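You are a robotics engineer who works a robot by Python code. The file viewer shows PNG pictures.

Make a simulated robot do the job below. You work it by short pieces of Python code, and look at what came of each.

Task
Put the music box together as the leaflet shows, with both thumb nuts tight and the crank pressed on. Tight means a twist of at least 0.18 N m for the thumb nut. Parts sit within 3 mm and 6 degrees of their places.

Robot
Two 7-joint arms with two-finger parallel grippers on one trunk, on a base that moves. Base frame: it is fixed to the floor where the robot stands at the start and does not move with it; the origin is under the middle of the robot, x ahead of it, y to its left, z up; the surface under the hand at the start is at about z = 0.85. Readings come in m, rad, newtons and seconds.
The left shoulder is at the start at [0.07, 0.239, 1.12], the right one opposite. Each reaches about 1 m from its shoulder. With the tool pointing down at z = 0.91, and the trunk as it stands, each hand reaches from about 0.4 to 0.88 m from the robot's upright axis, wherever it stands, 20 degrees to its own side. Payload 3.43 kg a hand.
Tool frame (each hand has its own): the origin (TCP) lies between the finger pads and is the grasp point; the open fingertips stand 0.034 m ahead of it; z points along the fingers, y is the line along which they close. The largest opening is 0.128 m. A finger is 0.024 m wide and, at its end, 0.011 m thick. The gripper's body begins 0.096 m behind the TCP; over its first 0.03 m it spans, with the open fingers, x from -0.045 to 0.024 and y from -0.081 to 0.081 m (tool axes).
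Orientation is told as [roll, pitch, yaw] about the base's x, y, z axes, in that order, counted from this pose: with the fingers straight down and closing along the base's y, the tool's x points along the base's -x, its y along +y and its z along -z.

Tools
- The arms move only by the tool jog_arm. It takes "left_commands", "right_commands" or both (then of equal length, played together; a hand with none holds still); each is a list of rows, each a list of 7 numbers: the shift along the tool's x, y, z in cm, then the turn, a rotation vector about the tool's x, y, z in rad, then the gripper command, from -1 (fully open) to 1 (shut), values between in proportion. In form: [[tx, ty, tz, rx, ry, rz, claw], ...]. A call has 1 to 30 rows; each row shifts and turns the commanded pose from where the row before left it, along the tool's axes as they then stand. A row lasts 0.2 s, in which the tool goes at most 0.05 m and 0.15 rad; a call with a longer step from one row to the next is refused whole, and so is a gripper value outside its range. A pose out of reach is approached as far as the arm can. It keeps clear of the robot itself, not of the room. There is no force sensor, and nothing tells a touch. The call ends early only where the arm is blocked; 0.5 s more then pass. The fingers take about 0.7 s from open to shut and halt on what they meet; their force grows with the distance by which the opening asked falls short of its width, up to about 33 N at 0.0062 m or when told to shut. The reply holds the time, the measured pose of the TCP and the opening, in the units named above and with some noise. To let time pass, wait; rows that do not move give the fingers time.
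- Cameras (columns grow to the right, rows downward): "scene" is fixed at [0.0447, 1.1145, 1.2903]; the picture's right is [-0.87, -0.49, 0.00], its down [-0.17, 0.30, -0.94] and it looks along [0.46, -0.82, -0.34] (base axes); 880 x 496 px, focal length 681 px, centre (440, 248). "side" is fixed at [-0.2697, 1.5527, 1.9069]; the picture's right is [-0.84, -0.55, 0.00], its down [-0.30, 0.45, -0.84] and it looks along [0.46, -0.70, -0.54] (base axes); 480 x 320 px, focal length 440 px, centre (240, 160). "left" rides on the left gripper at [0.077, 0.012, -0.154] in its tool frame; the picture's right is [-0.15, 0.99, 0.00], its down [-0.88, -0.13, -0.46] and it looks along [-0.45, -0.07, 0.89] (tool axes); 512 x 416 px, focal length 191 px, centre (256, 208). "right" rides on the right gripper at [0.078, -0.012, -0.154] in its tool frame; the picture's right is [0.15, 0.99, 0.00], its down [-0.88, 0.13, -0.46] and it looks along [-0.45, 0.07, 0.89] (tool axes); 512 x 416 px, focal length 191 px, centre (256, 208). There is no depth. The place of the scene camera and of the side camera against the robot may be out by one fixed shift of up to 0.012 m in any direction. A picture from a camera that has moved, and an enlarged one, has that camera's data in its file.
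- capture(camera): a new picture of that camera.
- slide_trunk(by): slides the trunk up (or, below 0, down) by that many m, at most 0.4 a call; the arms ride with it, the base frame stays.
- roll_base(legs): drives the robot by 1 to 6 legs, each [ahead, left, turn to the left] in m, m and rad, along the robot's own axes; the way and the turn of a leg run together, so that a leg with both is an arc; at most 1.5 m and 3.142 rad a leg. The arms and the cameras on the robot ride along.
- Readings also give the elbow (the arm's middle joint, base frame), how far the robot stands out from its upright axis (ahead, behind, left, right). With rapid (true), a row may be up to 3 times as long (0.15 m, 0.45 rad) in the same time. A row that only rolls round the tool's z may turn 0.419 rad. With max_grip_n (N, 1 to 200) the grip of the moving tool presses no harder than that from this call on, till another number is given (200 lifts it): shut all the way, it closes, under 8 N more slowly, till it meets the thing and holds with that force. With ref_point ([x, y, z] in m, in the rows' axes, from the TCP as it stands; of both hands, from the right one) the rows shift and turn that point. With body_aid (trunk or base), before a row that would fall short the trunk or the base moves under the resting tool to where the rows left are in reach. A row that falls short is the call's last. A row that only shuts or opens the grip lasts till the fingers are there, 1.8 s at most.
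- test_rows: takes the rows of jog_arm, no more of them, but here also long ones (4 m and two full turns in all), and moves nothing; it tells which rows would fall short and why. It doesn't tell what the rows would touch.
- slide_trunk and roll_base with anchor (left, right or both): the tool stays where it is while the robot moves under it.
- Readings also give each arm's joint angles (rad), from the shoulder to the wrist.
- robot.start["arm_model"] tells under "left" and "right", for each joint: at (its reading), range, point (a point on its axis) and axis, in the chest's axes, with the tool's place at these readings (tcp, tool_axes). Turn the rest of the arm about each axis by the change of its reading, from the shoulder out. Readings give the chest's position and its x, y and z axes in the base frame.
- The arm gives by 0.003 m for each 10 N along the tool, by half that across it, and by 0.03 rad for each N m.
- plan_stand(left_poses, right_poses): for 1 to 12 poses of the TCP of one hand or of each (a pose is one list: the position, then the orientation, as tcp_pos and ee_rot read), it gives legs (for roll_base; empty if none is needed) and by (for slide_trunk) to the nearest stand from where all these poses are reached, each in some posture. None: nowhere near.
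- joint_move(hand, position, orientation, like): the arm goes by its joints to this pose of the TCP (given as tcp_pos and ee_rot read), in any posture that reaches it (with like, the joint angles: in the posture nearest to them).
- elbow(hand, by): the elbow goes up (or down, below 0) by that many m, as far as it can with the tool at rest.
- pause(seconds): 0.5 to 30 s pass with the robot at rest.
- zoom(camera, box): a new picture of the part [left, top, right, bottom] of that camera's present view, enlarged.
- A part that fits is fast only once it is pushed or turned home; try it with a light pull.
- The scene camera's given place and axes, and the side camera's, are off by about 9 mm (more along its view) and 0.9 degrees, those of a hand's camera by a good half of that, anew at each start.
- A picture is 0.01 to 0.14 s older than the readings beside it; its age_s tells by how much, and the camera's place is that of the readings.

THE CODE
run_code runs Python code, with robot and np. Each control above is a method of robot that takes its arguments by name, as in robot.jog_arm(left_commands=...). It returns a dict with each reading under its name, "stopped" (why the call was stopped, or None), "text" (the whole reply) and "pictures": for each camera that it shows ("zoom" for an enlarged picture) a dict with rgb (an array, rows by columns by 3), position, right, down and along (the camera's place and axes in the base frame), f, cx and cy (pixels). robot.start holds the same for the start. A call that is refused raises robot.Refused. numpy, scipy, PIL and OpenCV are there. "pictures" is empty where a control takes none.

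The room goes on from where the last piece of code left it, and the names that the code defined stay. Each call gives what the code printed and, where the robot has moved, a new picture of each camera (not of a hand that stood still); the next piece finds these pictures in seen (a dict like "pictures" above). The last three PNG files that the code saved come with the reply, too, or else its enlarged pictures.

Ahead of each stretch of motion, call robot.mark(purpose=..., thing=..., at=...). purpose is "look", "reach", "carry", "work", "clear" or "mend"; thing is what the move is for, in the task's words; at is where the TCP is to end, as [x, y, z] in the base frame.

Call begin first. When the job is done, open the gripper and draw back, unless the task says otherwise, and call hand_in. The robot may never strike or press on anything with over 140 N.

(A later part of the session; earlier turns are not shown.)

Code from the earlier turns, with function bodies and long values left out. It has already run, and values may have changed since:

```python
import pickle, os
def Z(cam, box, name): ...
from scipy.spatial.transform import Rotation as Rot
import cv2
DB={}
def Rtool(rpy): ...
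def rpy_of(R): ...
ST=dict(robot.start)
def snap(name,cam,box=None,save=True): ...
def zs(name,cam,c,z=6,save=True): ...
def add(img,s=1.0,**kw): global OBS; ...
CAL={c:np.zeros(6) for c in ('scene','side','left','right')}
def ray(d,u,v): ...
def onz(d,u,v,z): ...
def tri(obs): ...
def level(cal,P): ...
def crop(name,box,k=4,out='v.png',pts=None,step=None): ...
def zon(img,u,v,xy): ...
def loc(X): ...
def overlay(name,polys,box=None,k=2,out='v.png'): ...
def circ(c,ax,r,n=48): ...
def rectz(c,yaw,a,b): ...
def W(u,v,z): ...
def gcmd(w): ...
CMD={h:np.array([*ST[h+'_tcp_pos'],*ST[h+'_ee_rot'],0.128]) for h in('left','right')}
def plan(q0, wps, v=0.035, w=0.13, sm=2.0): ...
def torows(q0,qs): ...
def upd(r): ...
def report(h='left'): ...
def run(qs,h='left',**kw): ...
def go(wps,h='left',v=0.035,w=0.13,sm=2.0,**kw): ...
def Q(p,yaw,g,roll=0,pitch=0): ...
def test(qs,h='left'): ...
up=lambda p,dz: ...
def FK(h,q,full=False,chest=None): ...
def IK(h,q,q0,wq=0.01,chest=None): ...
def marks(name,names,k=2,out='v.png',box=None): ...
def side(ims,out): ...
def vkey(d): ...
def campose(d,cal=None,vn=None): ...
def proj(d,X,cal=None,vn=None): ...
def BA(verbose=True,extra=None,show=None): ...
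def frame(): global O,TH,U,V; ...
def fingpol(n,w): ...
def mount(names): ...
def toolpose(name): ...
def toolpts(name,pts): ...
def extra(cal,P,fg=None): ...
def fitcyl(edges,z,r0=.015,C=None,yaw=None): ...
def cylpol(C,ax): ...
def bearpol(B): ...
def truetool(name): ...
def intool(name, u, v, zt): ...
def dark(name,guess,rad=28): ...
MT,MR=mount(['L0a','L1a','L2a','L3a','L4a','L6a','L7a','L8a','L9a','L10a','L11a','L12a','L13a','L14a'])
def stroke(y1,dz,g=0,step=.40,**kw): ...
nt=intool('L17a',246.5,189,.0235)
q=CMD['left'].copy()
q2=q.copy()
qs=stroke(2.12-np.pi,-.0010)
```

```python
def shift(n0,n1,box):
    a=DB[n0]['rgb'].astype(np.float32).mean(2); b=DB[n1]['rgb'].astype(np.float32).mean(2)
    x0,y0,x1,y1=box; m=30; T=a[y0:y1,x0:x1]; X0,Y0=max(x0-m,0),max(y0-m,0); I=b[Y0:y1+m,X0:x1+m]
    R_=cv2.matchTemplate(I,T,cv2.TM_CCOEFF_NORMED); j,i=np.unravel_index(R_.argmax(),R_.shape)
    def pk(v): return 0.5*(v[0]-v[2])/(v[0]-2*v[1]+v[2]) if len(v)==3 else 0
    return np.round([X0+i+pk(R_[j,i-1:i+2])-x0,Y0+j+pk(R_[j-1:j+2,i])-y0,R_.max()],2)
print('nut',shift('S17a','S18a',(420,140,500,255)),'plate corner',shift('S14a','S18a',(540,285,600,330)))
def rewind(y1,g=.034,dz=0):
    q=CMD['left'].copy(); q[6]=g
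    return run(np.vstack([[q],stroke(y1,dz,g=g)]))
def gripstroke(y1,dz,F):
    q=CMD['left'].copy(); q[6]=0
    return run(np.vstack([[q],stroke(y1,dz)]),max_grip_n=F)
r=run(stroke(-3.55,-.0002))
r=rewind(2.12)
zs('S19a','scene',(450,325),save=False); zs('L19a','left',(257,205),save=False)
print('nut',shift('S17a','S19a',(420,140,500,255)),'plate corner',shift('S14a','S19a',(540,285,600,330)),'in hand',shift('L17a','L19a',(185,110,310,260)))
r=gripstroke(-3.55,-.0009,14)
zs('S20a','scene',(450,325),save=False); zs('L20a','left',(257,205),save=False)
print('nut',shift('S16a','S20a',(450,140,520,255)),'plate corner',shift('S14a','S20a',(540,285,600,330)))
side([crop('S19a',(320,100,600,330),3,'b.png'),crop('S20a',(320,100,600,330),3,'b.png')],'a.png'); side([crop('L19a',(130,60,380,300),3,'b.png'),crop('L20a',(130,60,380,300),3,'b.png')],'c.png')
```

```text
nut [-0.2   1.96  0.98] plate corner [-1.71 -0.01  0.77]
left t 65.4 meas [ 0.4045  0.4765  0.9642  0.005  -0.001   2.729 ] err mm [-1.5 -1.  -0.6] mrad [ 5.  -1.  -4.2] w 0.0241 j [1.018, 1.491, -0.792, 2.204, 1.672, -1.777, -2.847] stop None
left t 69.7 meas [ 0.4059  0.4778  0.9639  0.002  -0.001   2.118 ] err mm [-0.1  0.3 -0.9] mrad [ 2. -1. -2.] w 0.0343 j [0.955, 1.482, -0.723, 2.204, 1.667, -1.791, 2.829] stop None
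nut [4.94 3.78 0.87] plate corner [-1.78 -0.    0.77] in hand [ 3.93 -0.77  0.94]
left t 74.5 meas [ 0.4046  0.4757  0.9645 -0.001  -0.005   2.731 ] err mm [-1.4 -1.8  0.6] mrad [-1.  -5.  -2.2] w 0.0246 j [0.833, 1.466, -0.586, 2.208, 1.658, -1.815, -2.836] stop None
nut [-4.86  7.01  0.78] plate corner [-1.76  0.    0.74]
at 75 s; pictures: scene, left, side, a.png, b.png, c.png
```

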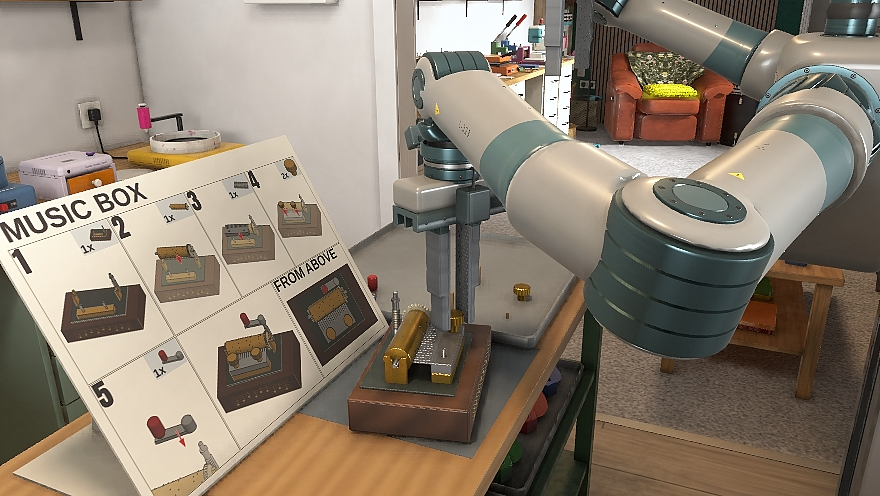

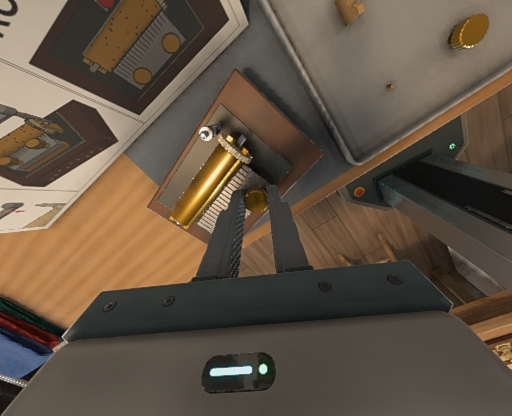

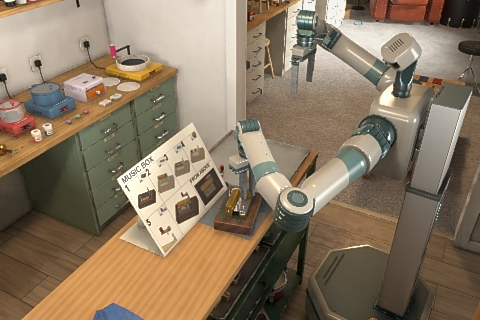

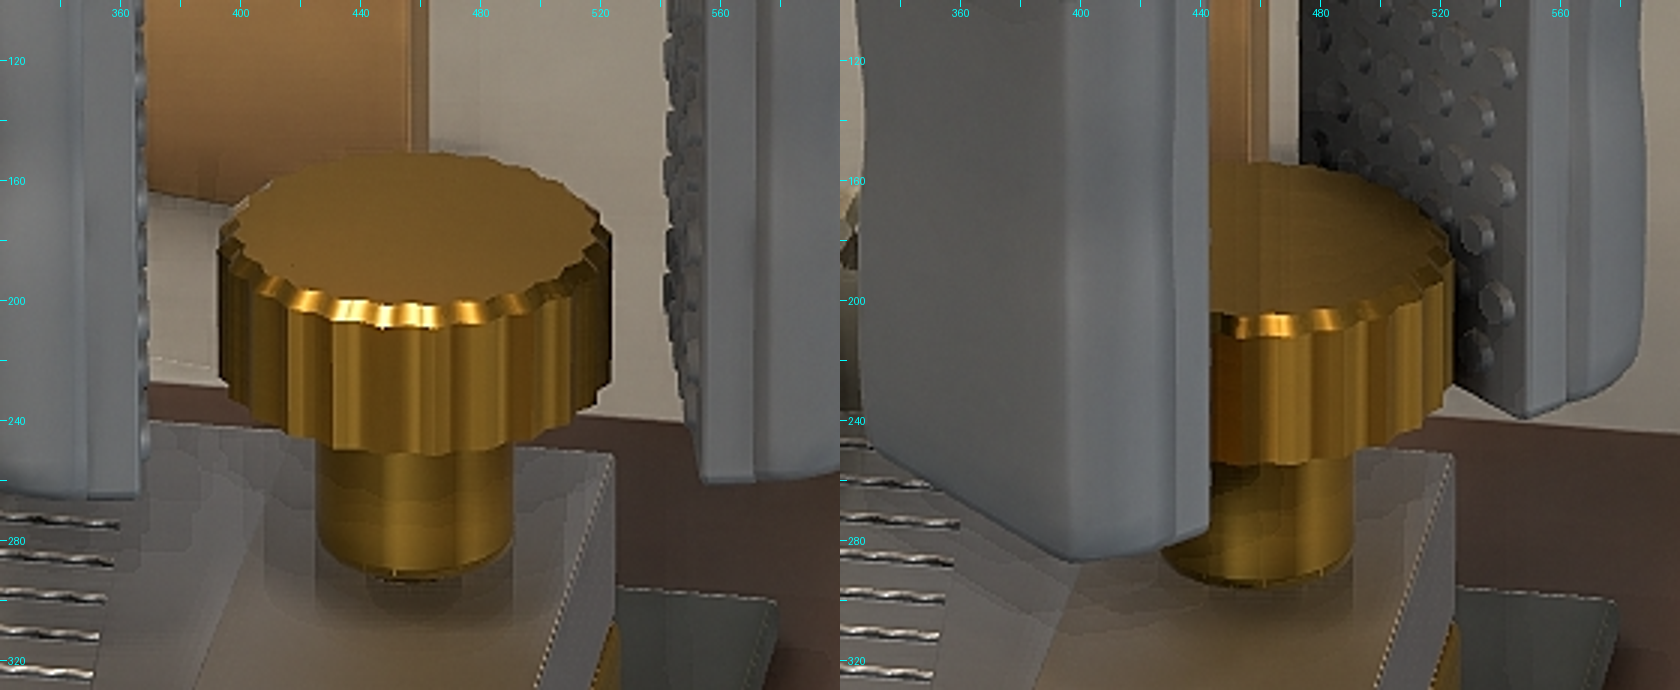

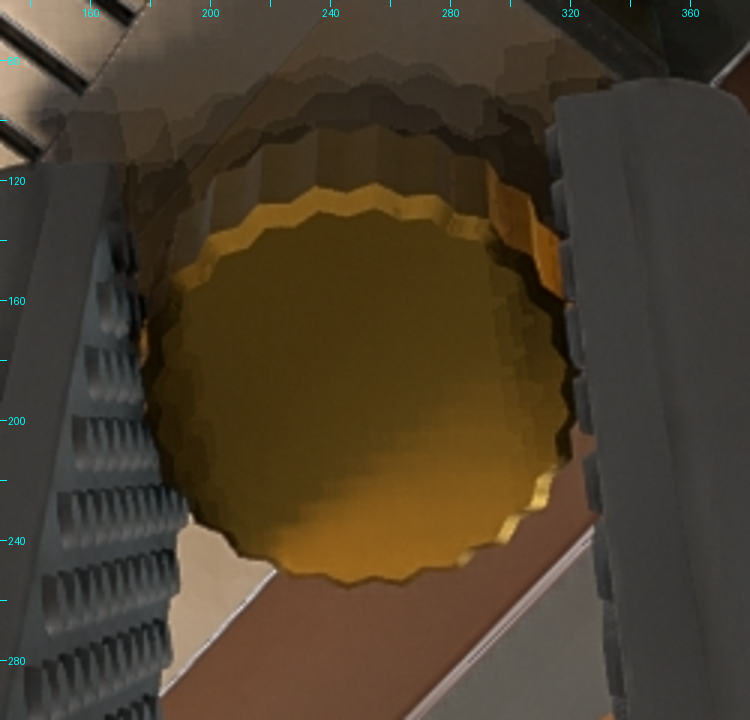

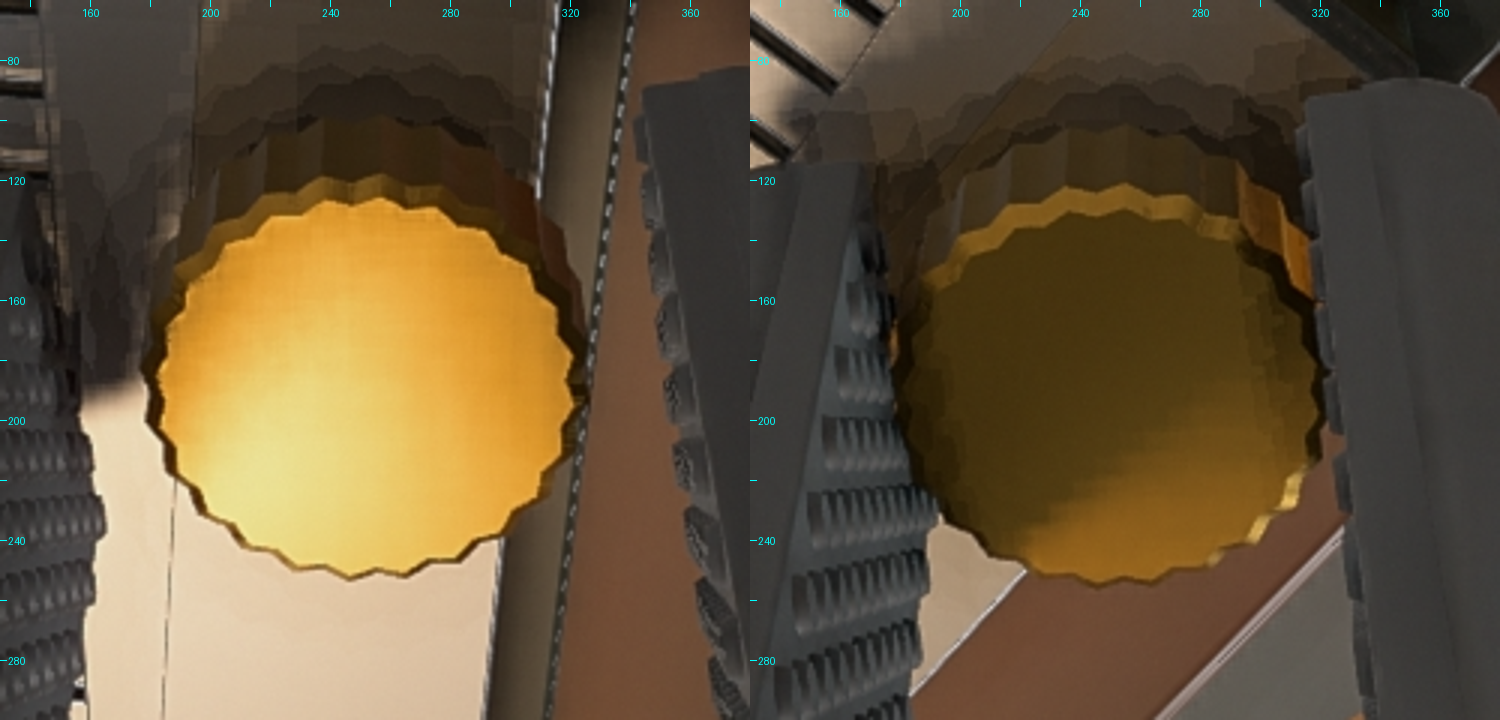

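```python
r=rewind(2.12)
zs('S21a','scene',(450,325),save=False); zs('L21a','left',(257,205),save=False)
r=gripstroke(-2.6,-.0006,6)
zs('S22a','scene',(450,325),save=False); zs('L22a','left',(257,205),save=False)
print('plate corner',shift('S21a','S22a',(540,285,600,330)))
side([crop('S21a',(320,100,600,330),3,'b.png'),crop('S22a',(320,100,600,330),3,'b.png')],'a.png'); side([crop('L21a',(130,60,380,300),3,'c.png'),crop('L22a',(130,60,380,300),3,'c.png')],'c.png'); os.remove('b.png')
```

```text
left t 78.9 meas [ 0.4048  0.4766  0.964  -0.002  -0.002   2.121 ] err mm [-1.2 -0.9  0.1] mrad [-2. -2.  1.] w 0.0345 j [0.827, 1.466, -0.581, 2.21, 1.656, -1.812, 2.838] stop None
left t 83.2 meas [ 0.4059  0.4754  0.9629 -0.002  -0.003  -2.601 ] err mm [-0.1 -2.1 -0.4] mrad [-2. -3. -1.] w 0.0243 j [0.747, 1.452, -0.492, 2.204, 1.656, -1.831, -1.885] stop None
plate corner [-0.    0.    0.98]
at 83 s; pictures: scene, left, side, a.png, c.png
```

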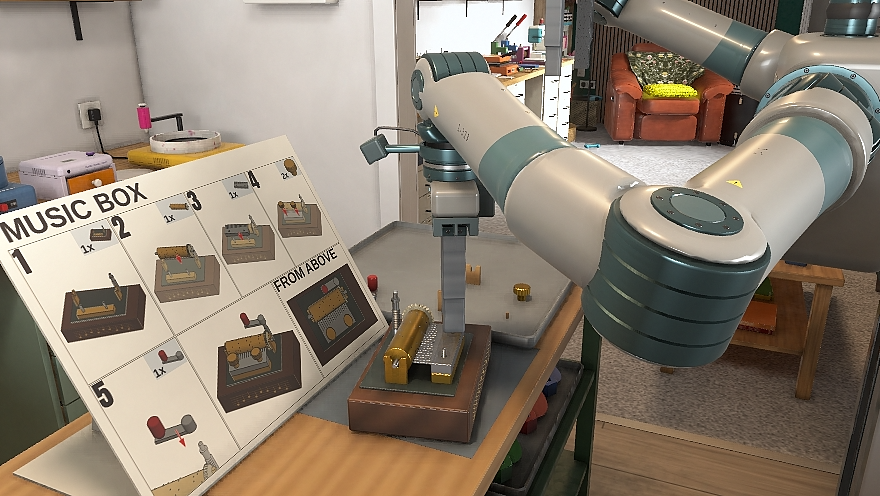

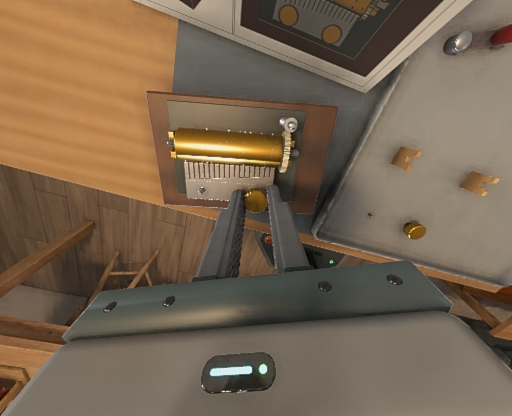

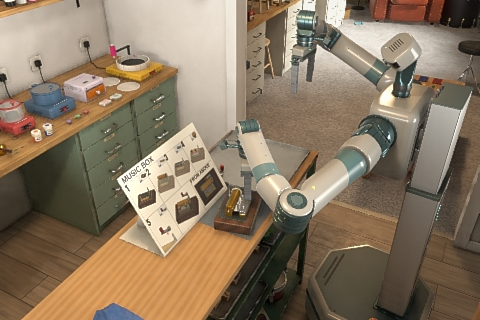

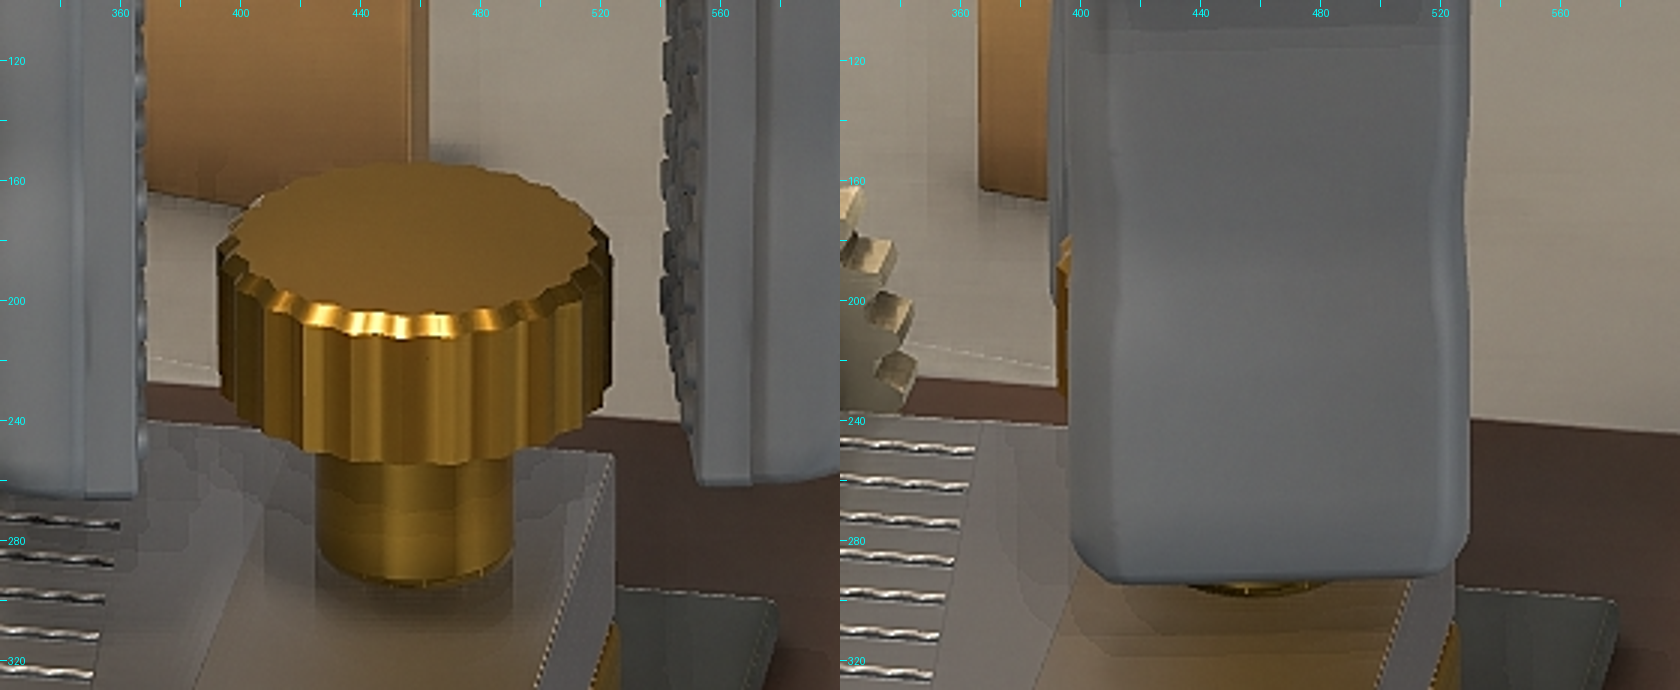

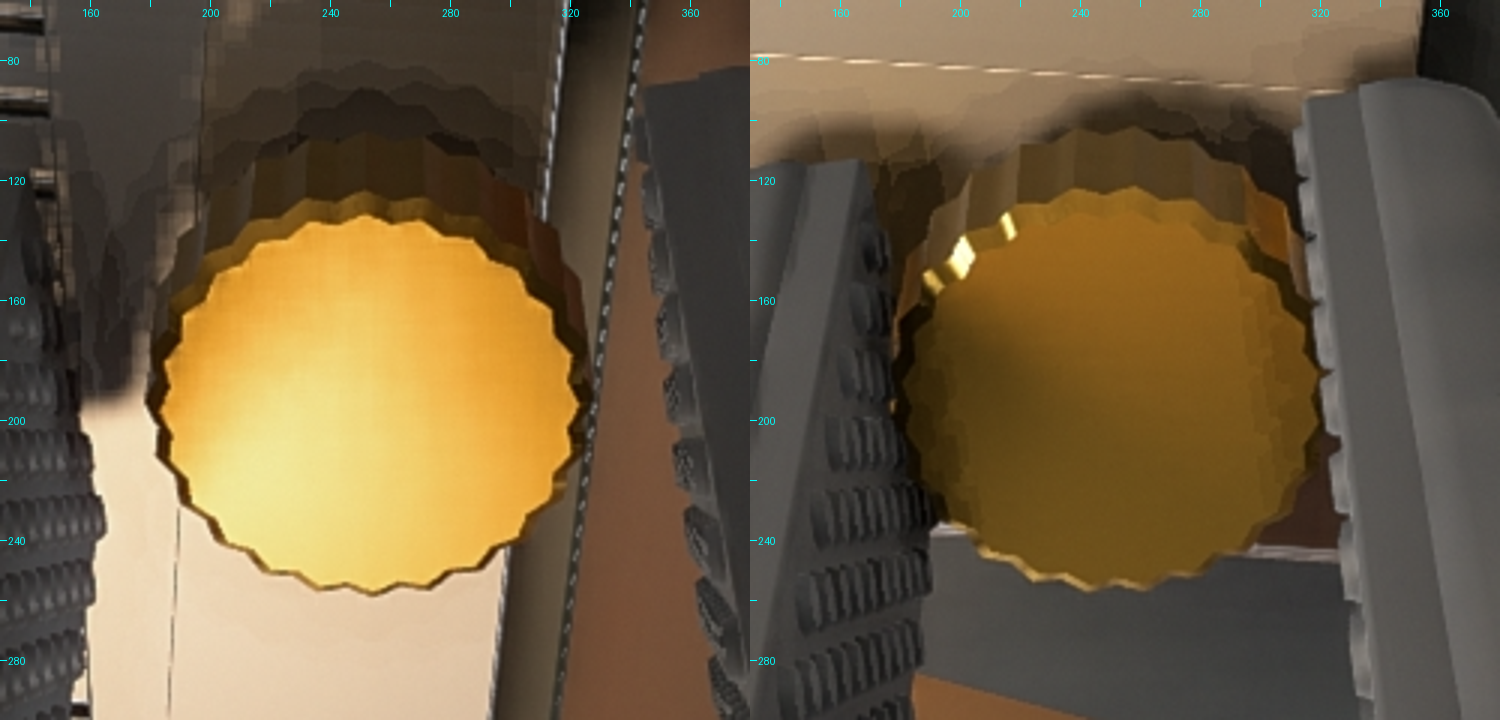

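```python
from scipy.ndimage import map_coordinates, gaussian_filter
def tool2pix(name,P):
    d=DB[name]; cal=CAL['left']; c=MT+MR@cal[:3]; Rc=MR@Rot.from_rotvec(cal[3:]).as_matrix(); q=(P-c)@Rc
    return d['cx']+d['f']*q[...,0]/q[...,2], d['cy']+d['f']*q[...,1]/q[...,2]
def phase(name,zt=.0232,n=24):
    # fit the fluted outline of the nut's top face; returns centre (tool x,y), flute phase in degrees (0..15)
    g=gaussian_filter(np.log(DB[name]['rgb'].astype(float)+8),(.7,.7,0))
    th=np.r_[np.radians(np.arange(-55,55,1.)),np.radians(np.arange(125,235,1.))]
    def score(cx,cy,ph,r0):
        tri_=np.abs(((th-ph)*n/(2*np.pi)+.5)%1-.5)*2
        rr=r0-.0006*tri_; out=[]
        for dr in(-.0002,.0002):
            P=np.stack([cx+(rr+dr)*np.cos(th),cy+(rr+dr)*np.sin(th),zt+0*th],-1); u,v=tool2pix(name,P)
            out.append(np.stack([map_coordinates(g[...,k],[v-.5,u-.5],order=1) for k in range(3)]))
        return np.mean(np.sqrt(np.linalg.norm(out[0]-out[1],axis=0)))
    from scipy.optimize import minimize
    best=[]
    for ph in np.radians(np.arange(0,15,2.5)):
        for cx in(-.0005,.0003):
            s=minimize(lambda x:-score(x[0]*1e-3,x[1]*1e-3,x[2]*.1,x[3]*1e-3),[cx*1e3,0,ph*10,12.2],method='Nelder-Mead',options=dict(initial_simplex=np.array([cx*1e3,0,ph*10,12.2])+np.vstack([np.zeros(4),np.eye(4)*.3]),xatol=.005,fatol=1e-5))
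            best.append((s.fun,*s.x))
    b=min(best); return np.round([b[1],b[2],np.degrees(b[3]*.1)%15,b[4],-b[0]],2)
for n in('L13a','L14a','L15a','L16a','L17a','L18a','L19a','L20a','L21a','L22a'): print(n,phase(n))
q=CMD['left'].copy()
r=run(stroke(q[5]-.393,0,step=.2))
zs('S23a','scene',(450,325),save=False); zs('L23a','left',(257,205),save=False)
print('L23a',phase('L23a'),'plate corner',shift('S21a','S23a',(540,285,600,330)))
side([crop('L22a',(130,60,380,300),3,'c.png'),crop('L23a',(130,60,380,300),3,'c.png')],'c.png')
```

```text
L13a [-0.15  0.09  7.31 12.88  0.74]
L14a [-0.65  0.06  7.25 11.96  1.01]
L15a [-0.65  0.06  7.23 11.95  1.  ]
L16a [-0.17  0.18  7.39 12.86  0.83]
L17a [ 0.01 -0.37  2.32 11.94  1.06]
L18a [-0.12  0.13  2.13 12.87  0.78]
L19a [-0.09  0.44 12.34 11.95  1.09]
L20a [-0.15  0.18 12.09 12.84  0.84]
L21a [-1.17  0.51  7.13 11.94  1.11]
L22a [-0.33  0.11 14.22 12.89  0.75]
left t 84.3 meas [ 0.4059  0.4754  0.9629  0.001  -0.001  -2.998 ] err mm [-0.1 -2.1 -0.4] mrad [ 1. -1. -5.] w 0.0243 j [0.738, 1.454, -0.485, 2.206, 1.653, -1.827, -2.281] stop None
L23a [-0.09  0.12 14.29 12.68  0.75] plate corner [-0.    0.01  0.98]
at 84 s; pictures: scene, left, side, c.png
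```

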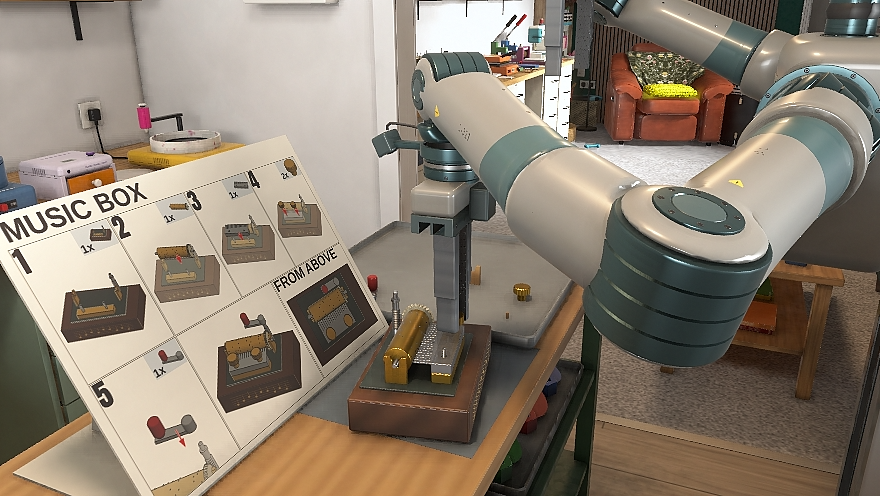

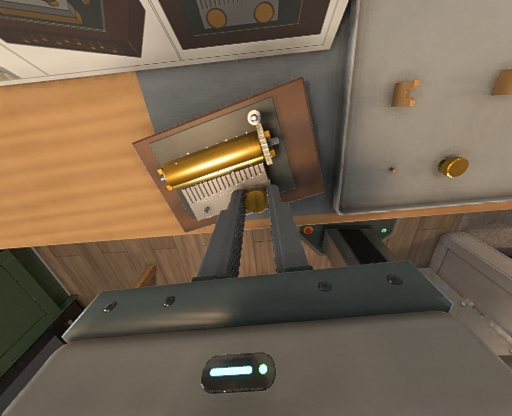

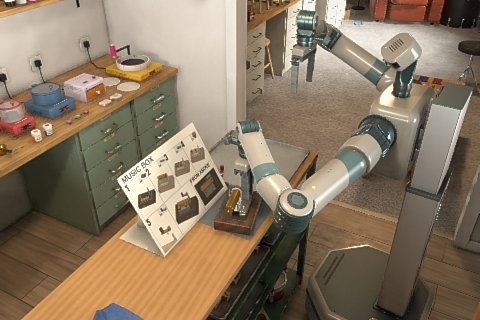

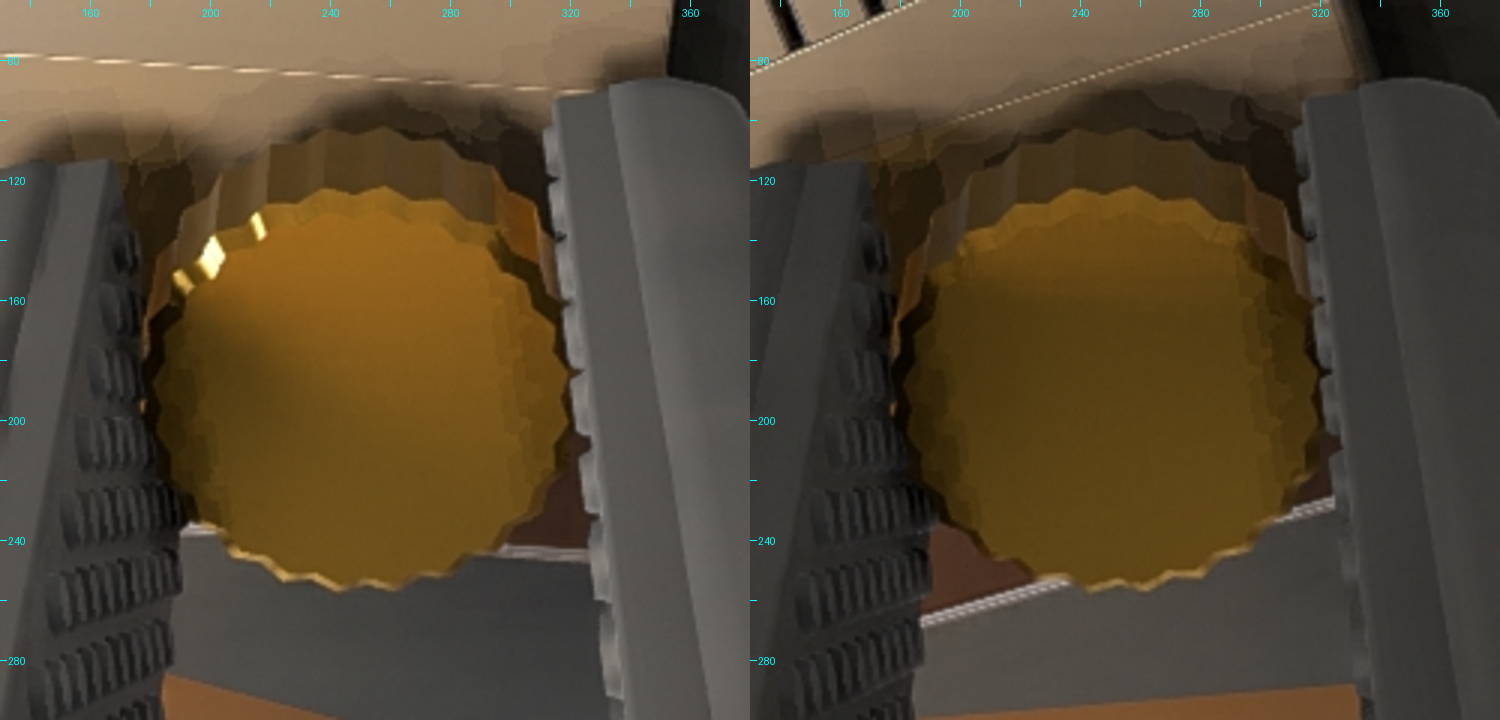

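```python
r=run(stroke(-3.62,-.0001,step=.25))
zs('S24a','scene',(450,325),save=False); zs('L24a','left',(257,205),save=False)
print('L24a',phase('L24a'),'plate corner',shift('S21a','S24a',(540,285,600,330)))
side([crop('S21a',(320,100,600,330),3,'c.png'),crop('S24a',(320,100,600,330),3,'c.png')],'c.png')
```

```text
left t 85.6 meas [ 0.406   0.4754  0.9629  0.005  -0.003   2.661 ] err mm [ 0.  -2.1 -0.3] mrad [ 5.  -3.  -2.2] w 0.0243 j [0.731, 1.449, -0.473, 2.203, 1.655, -1.836, -2.908] stop None
L24a [-0.32  0.19 13.87 12.86  0.84] plate corner [-0.02  0.    0.98]
at 86 s; pictures: scene, left, side, c.png
```

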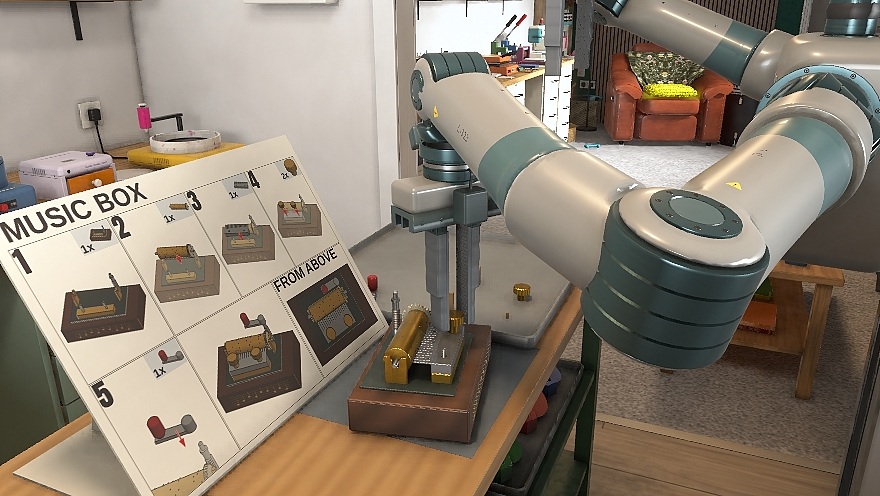

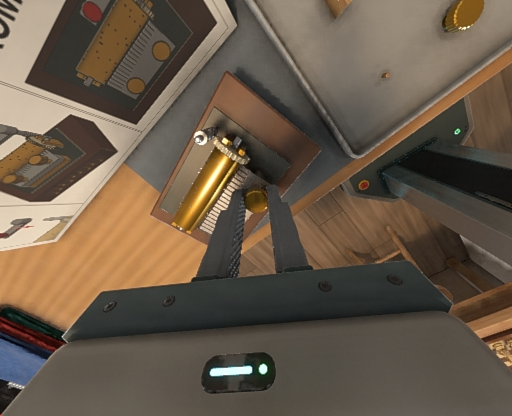

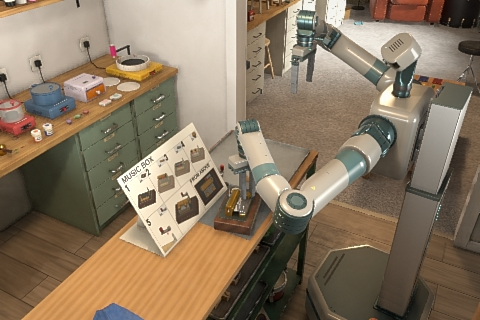

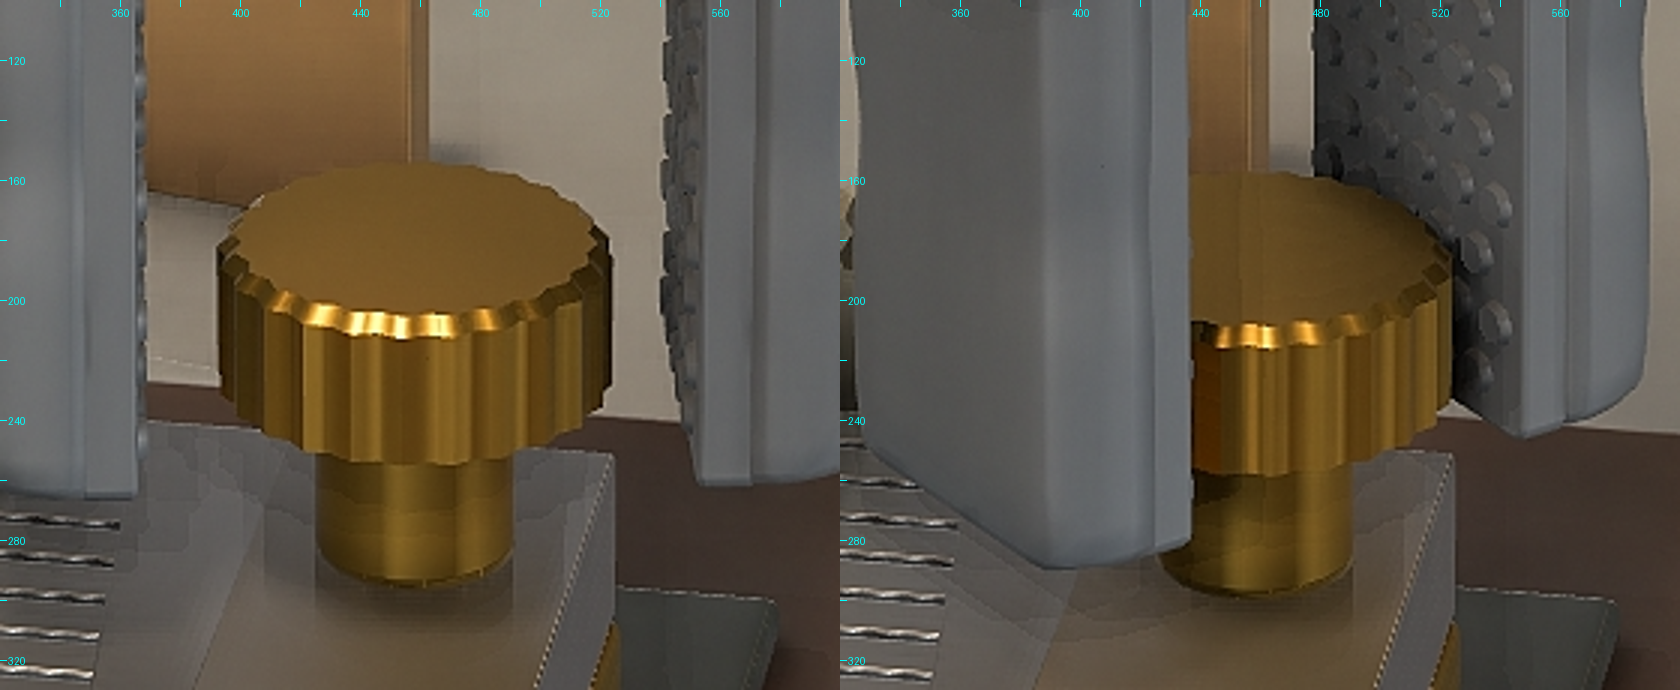

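```python
r=rewind(0.0)
zs('S25a','scene',(450,325),save=False); zs('L25a','left',(257,205),save=False); print('L25a',phase('L25a'))
r=gripstroke(-0.916,0,8)
zs('S26a','scene',(450,325),save=False); zs('L26a','left',(257,205),save=False); snap('L26','left',save=False)
print('L26a',phase('L26a'),'plate corner',shift('S21a','S26a',(540,285,600,330)))
side([crop('S25a',(320,100,600,330),3,'c.png'),crop('S26a',(320,100,600,330),3,'c.png')],'c.png')
```

```text
left t 88.8 meas [ 0.4064  0.4753  0.9626 -0.001   0.002   0.    ] err mm [ 0.4 -2.2 -0.6] mrad [-1.  2.  0.] w 0.0343 j [0.75, 1.454, -0.497, 2.206, 1.655, -1.826, 0.714] stop None
L25a [ 0.16  0.13 11.78 12.9   0.87]
left t 91.4 meas [ 0.4061  0.475   0.9631 -0.001  -0.001  -0.916 ] err mm [ 0.1 -2.5 -0.1] mrad [-1. -1.  0.] w 0.0243 j [0.737, 1.452, -0.48, 2.206, 1.653, -1.829, -0.201] stop None
L26a [ 0.37  0.08 12.03 12.86  0.81] plate corner [-0.01  0.    0.98]
at 91 s; pictures: scene, left, side, c.png
```

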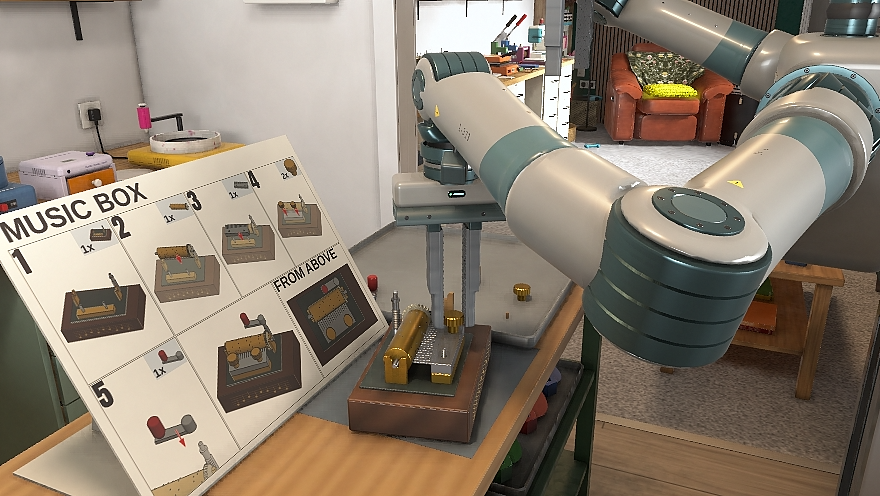

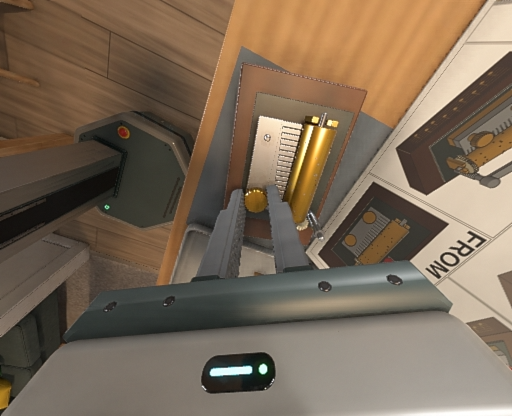

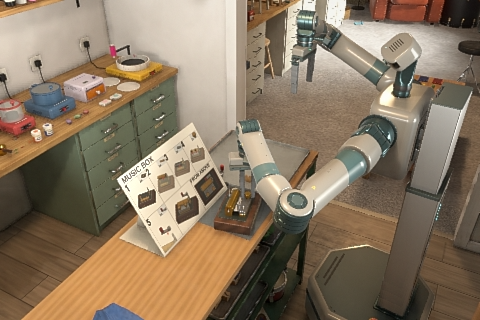

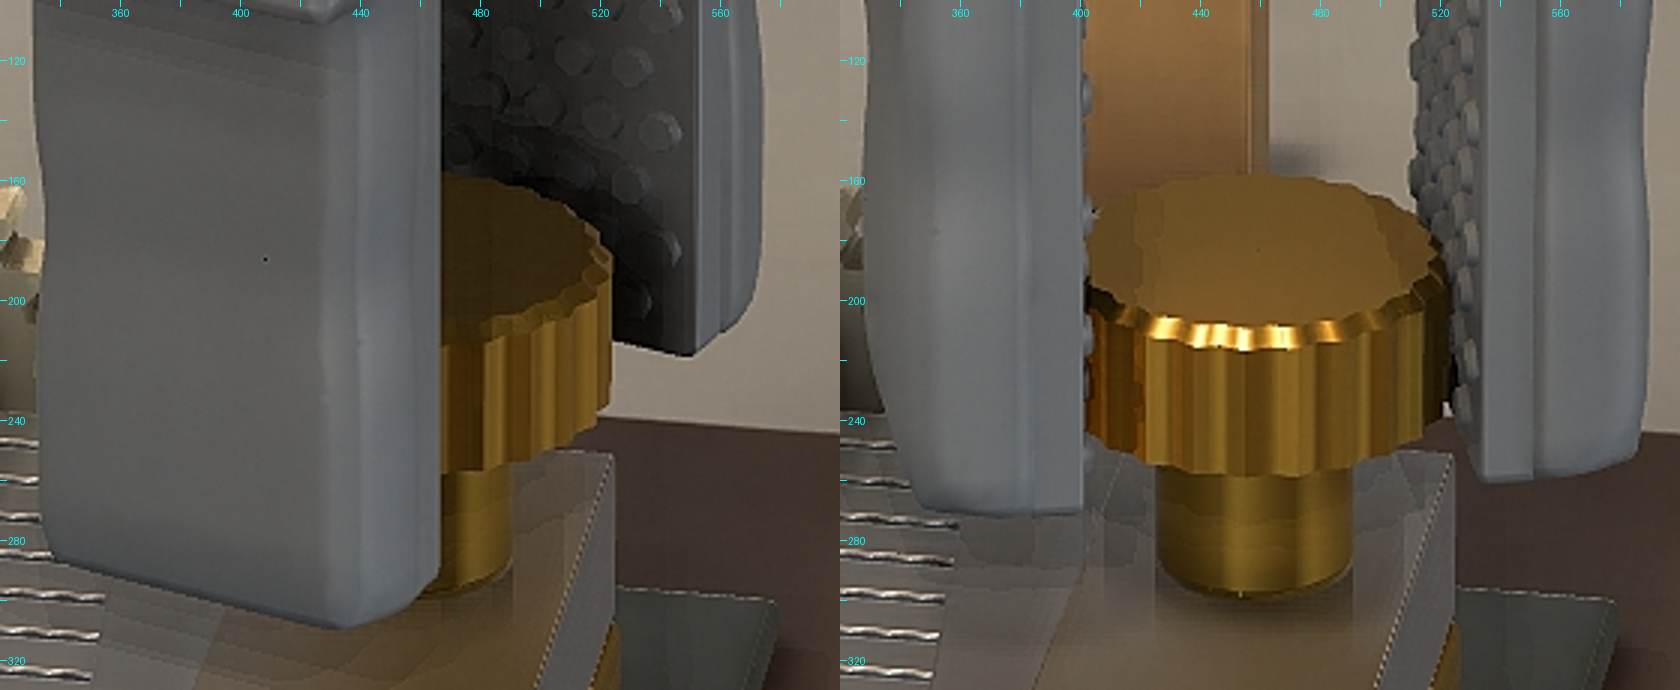

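```python
def look(tag,c=(450,325),ref='S21a',box=(540,285,600,330)):
    zs('S%sa'%tag,'scene',c,save=False); zs('L%sa'%tag,'left',(257,205),save=False); snap('L%s'%tag,'left',save=False)
    d=DB['L%sa'%tag]; yp=rpy_of(toolpose('L%sa'%tag)[1])[2]; e=(yp-CMD['left'][5]+np.pi)%(2*np.pi)-np.pi
    print(tag,'phase',phase('L%sa'%tag),'plate corner',shift(ref,'S%sa'%tag,box),'pic yaw err mrad %.1f'%(e*1e3),'j7-yaw %.4f'%(ST['left_joint angles'][6]-CMD['left'][5]))
r=run(stroke(-1.832,-.0001,step=.3)); look(27)
side([crop('S26a',(320,100,600,330),3,'c.png'),crop('S27a',(320,100,600,330),3,'c.png')],'c.png')
```

```text
left t 93.0 meas [ 0.4058  0.4751  0.963   0.001  -0.006  -1.833 ] err mm [-0.2 -2.4 -0.1] mrad [ 1. -6. -1.] w 0.0243 j [0.721, 1.452, -0.464, 2.204, 1.655, -1.829, -1.122] stop None
27 phase [ 0.26  0.14 12.56 12.83  0.71] plate corner [-0.08  0.    0.95] pic yaw err mrad -2.3 j7-yaw 0.7100
at 93 s; pictures: scene, left, side, c.png
```

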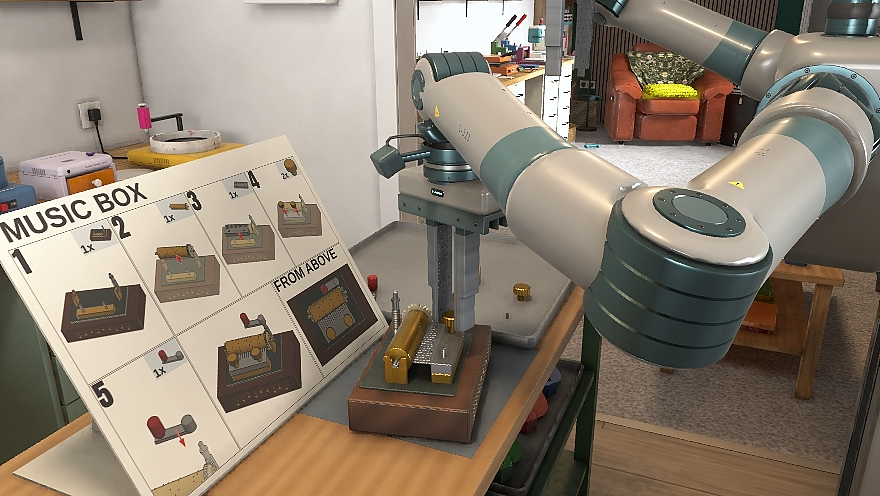

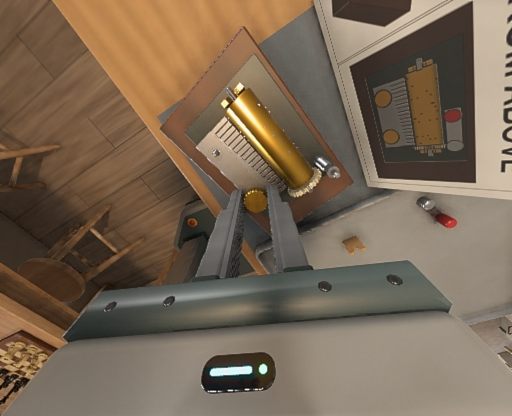

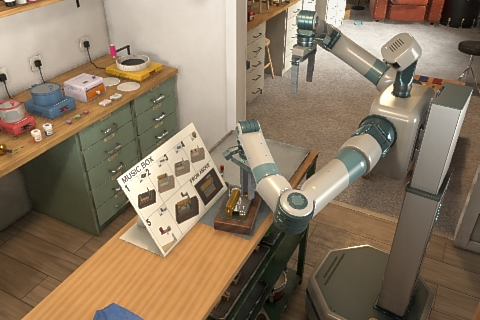

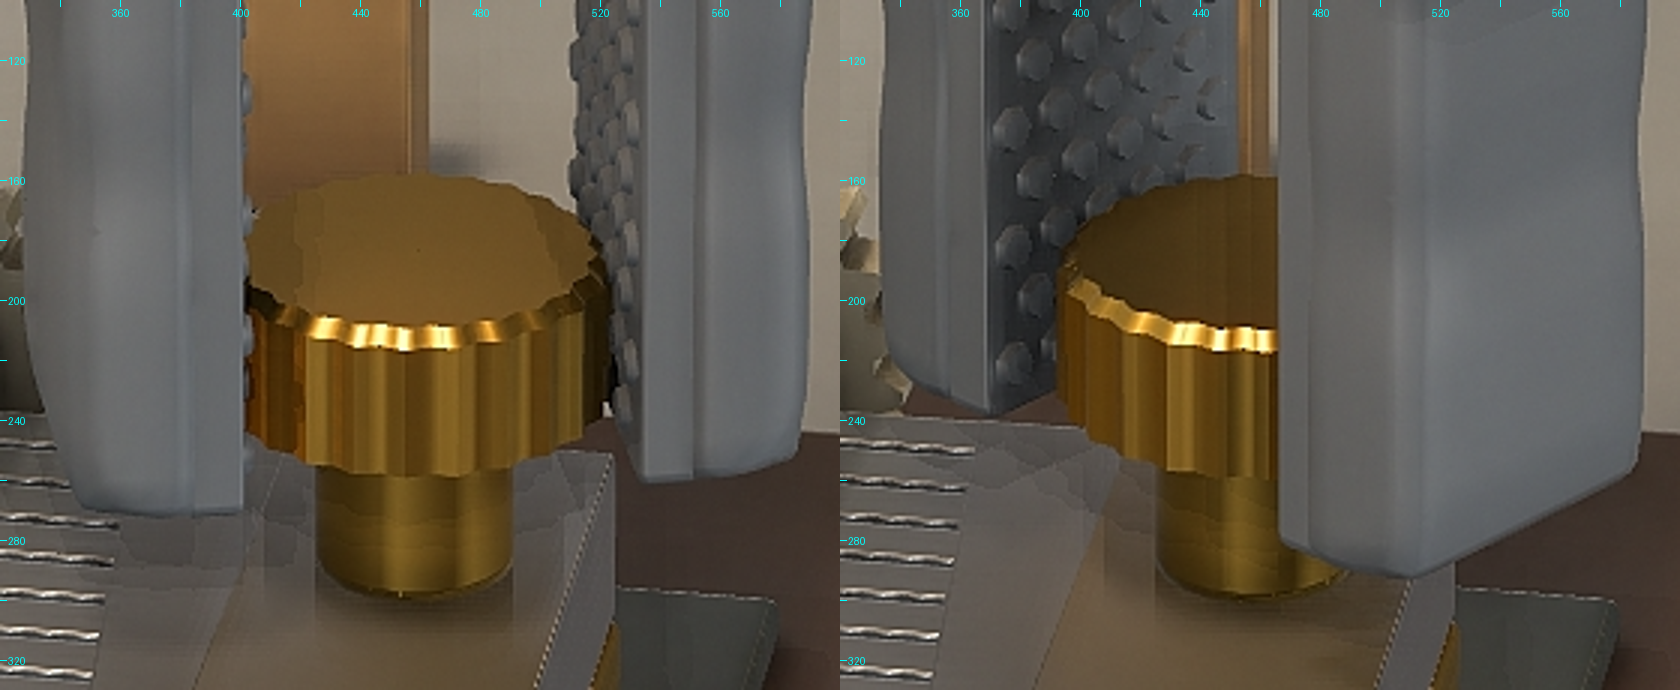

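```python
def edge(name,x0,x1,y0,y1,ch=None):
    g=DB[name]['rgb'].astype(float)[y0:y1,x0:x1]; p=(g[...,0]-g[...,2])/(g.sum(2)+10) if ch is None else g.mean(2)
    pr=p.mean(1); d=np.abs(np.diff(pr)); k=d.argmax(); w=d[max(k-2,0):k+3]; return y0+1+np.sum(w*np.arange(max(k-2,0),max(k-2,0)+len(w)))/w.sum()
for n in('S17a','S18a','S19a','S20a','S21a','S22a','S23a','S24a','S25a','S26a','S27a'):
    print(n,'boss bottom %.2f'%edge(n,450,464,283,306),'head bottom %.2f'%edge(n,448,466,243,264,1),'top far %.2f'%edge(n,446,466,142,164,1))
side([crop(n,(420,275,500,310),6,'c.png') for n in('S24a','S26a','S27a')],'c.png')
```

```text
S17a boss bottom 290.85 head bottom 247.90 top far 147.79
S18a boss bottom 292.54 head bottom 250.17 top far 149.55
S19a boss bottom 293.42 head bottom 251.76 top far 150.65
S20a boss bottom 292.98 head bottom 254.57 top far 153.79
S21a boss bottom 293.14 head bottom 254.53 top far 152.59
S22a boss bottom 295.91 head bottom 244.92 top far 143.89
S23a boss bottom 298.00 head bottom 245.17 top far 151.44
S24a boss bottom 297.45 head bottom 257.99 top far 156.98
S25a boss bottom 297.40 head bottom 257.04 top far 155.13
S26a boss bottom 297.17 head bottom 258.74 top far 156.36
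S27a boss bottom 298.46 head bottom 259.37 top far 158.77
at 93 s; pictures: c.png
```

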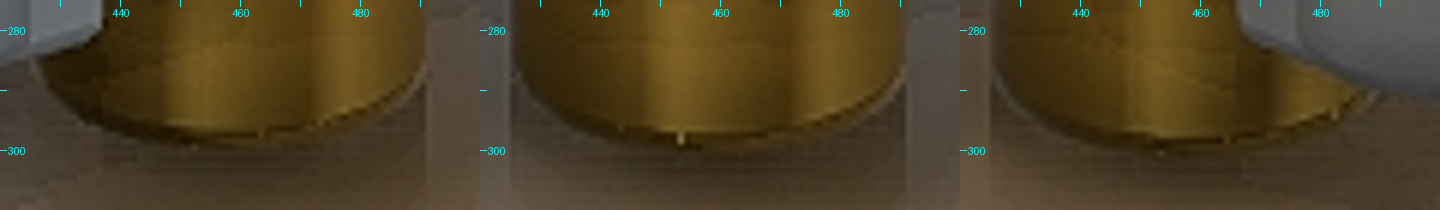

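```python
r=run(stroke(-3.011,-.0001,step=.3)); look(28)
print(edge('S28a',470,490,243,266,1),edge('S26a',470,490,243,266,1))
side([crop('S26a',(320,100,600,330),3,'c.png'),crop('S28a',(320,100,600,330),3,'c.png')],'c.png')
```

```text
left t 94.5 meas [ 0.4057  0.4754  0.9629  0.002  -0.002  -3.017 ] err mm [-0.3 -2.1 -0.1] mrad [ 2. -2. -6.] w 0.0243 j [0.707, 1.443, -0.445, 2.204, 1.651, -1.841, -2.302] stop None
28 phase [ 0.33  0.12 13.16 12.65  0.73] plate corner [-0.12  0.    0.95] pic yaw err mrad -5.6 j7-yaw 0.7090
247.89411764705878 259.23291366906477
at 95 s; pictures: scene, left, side, c.png
```

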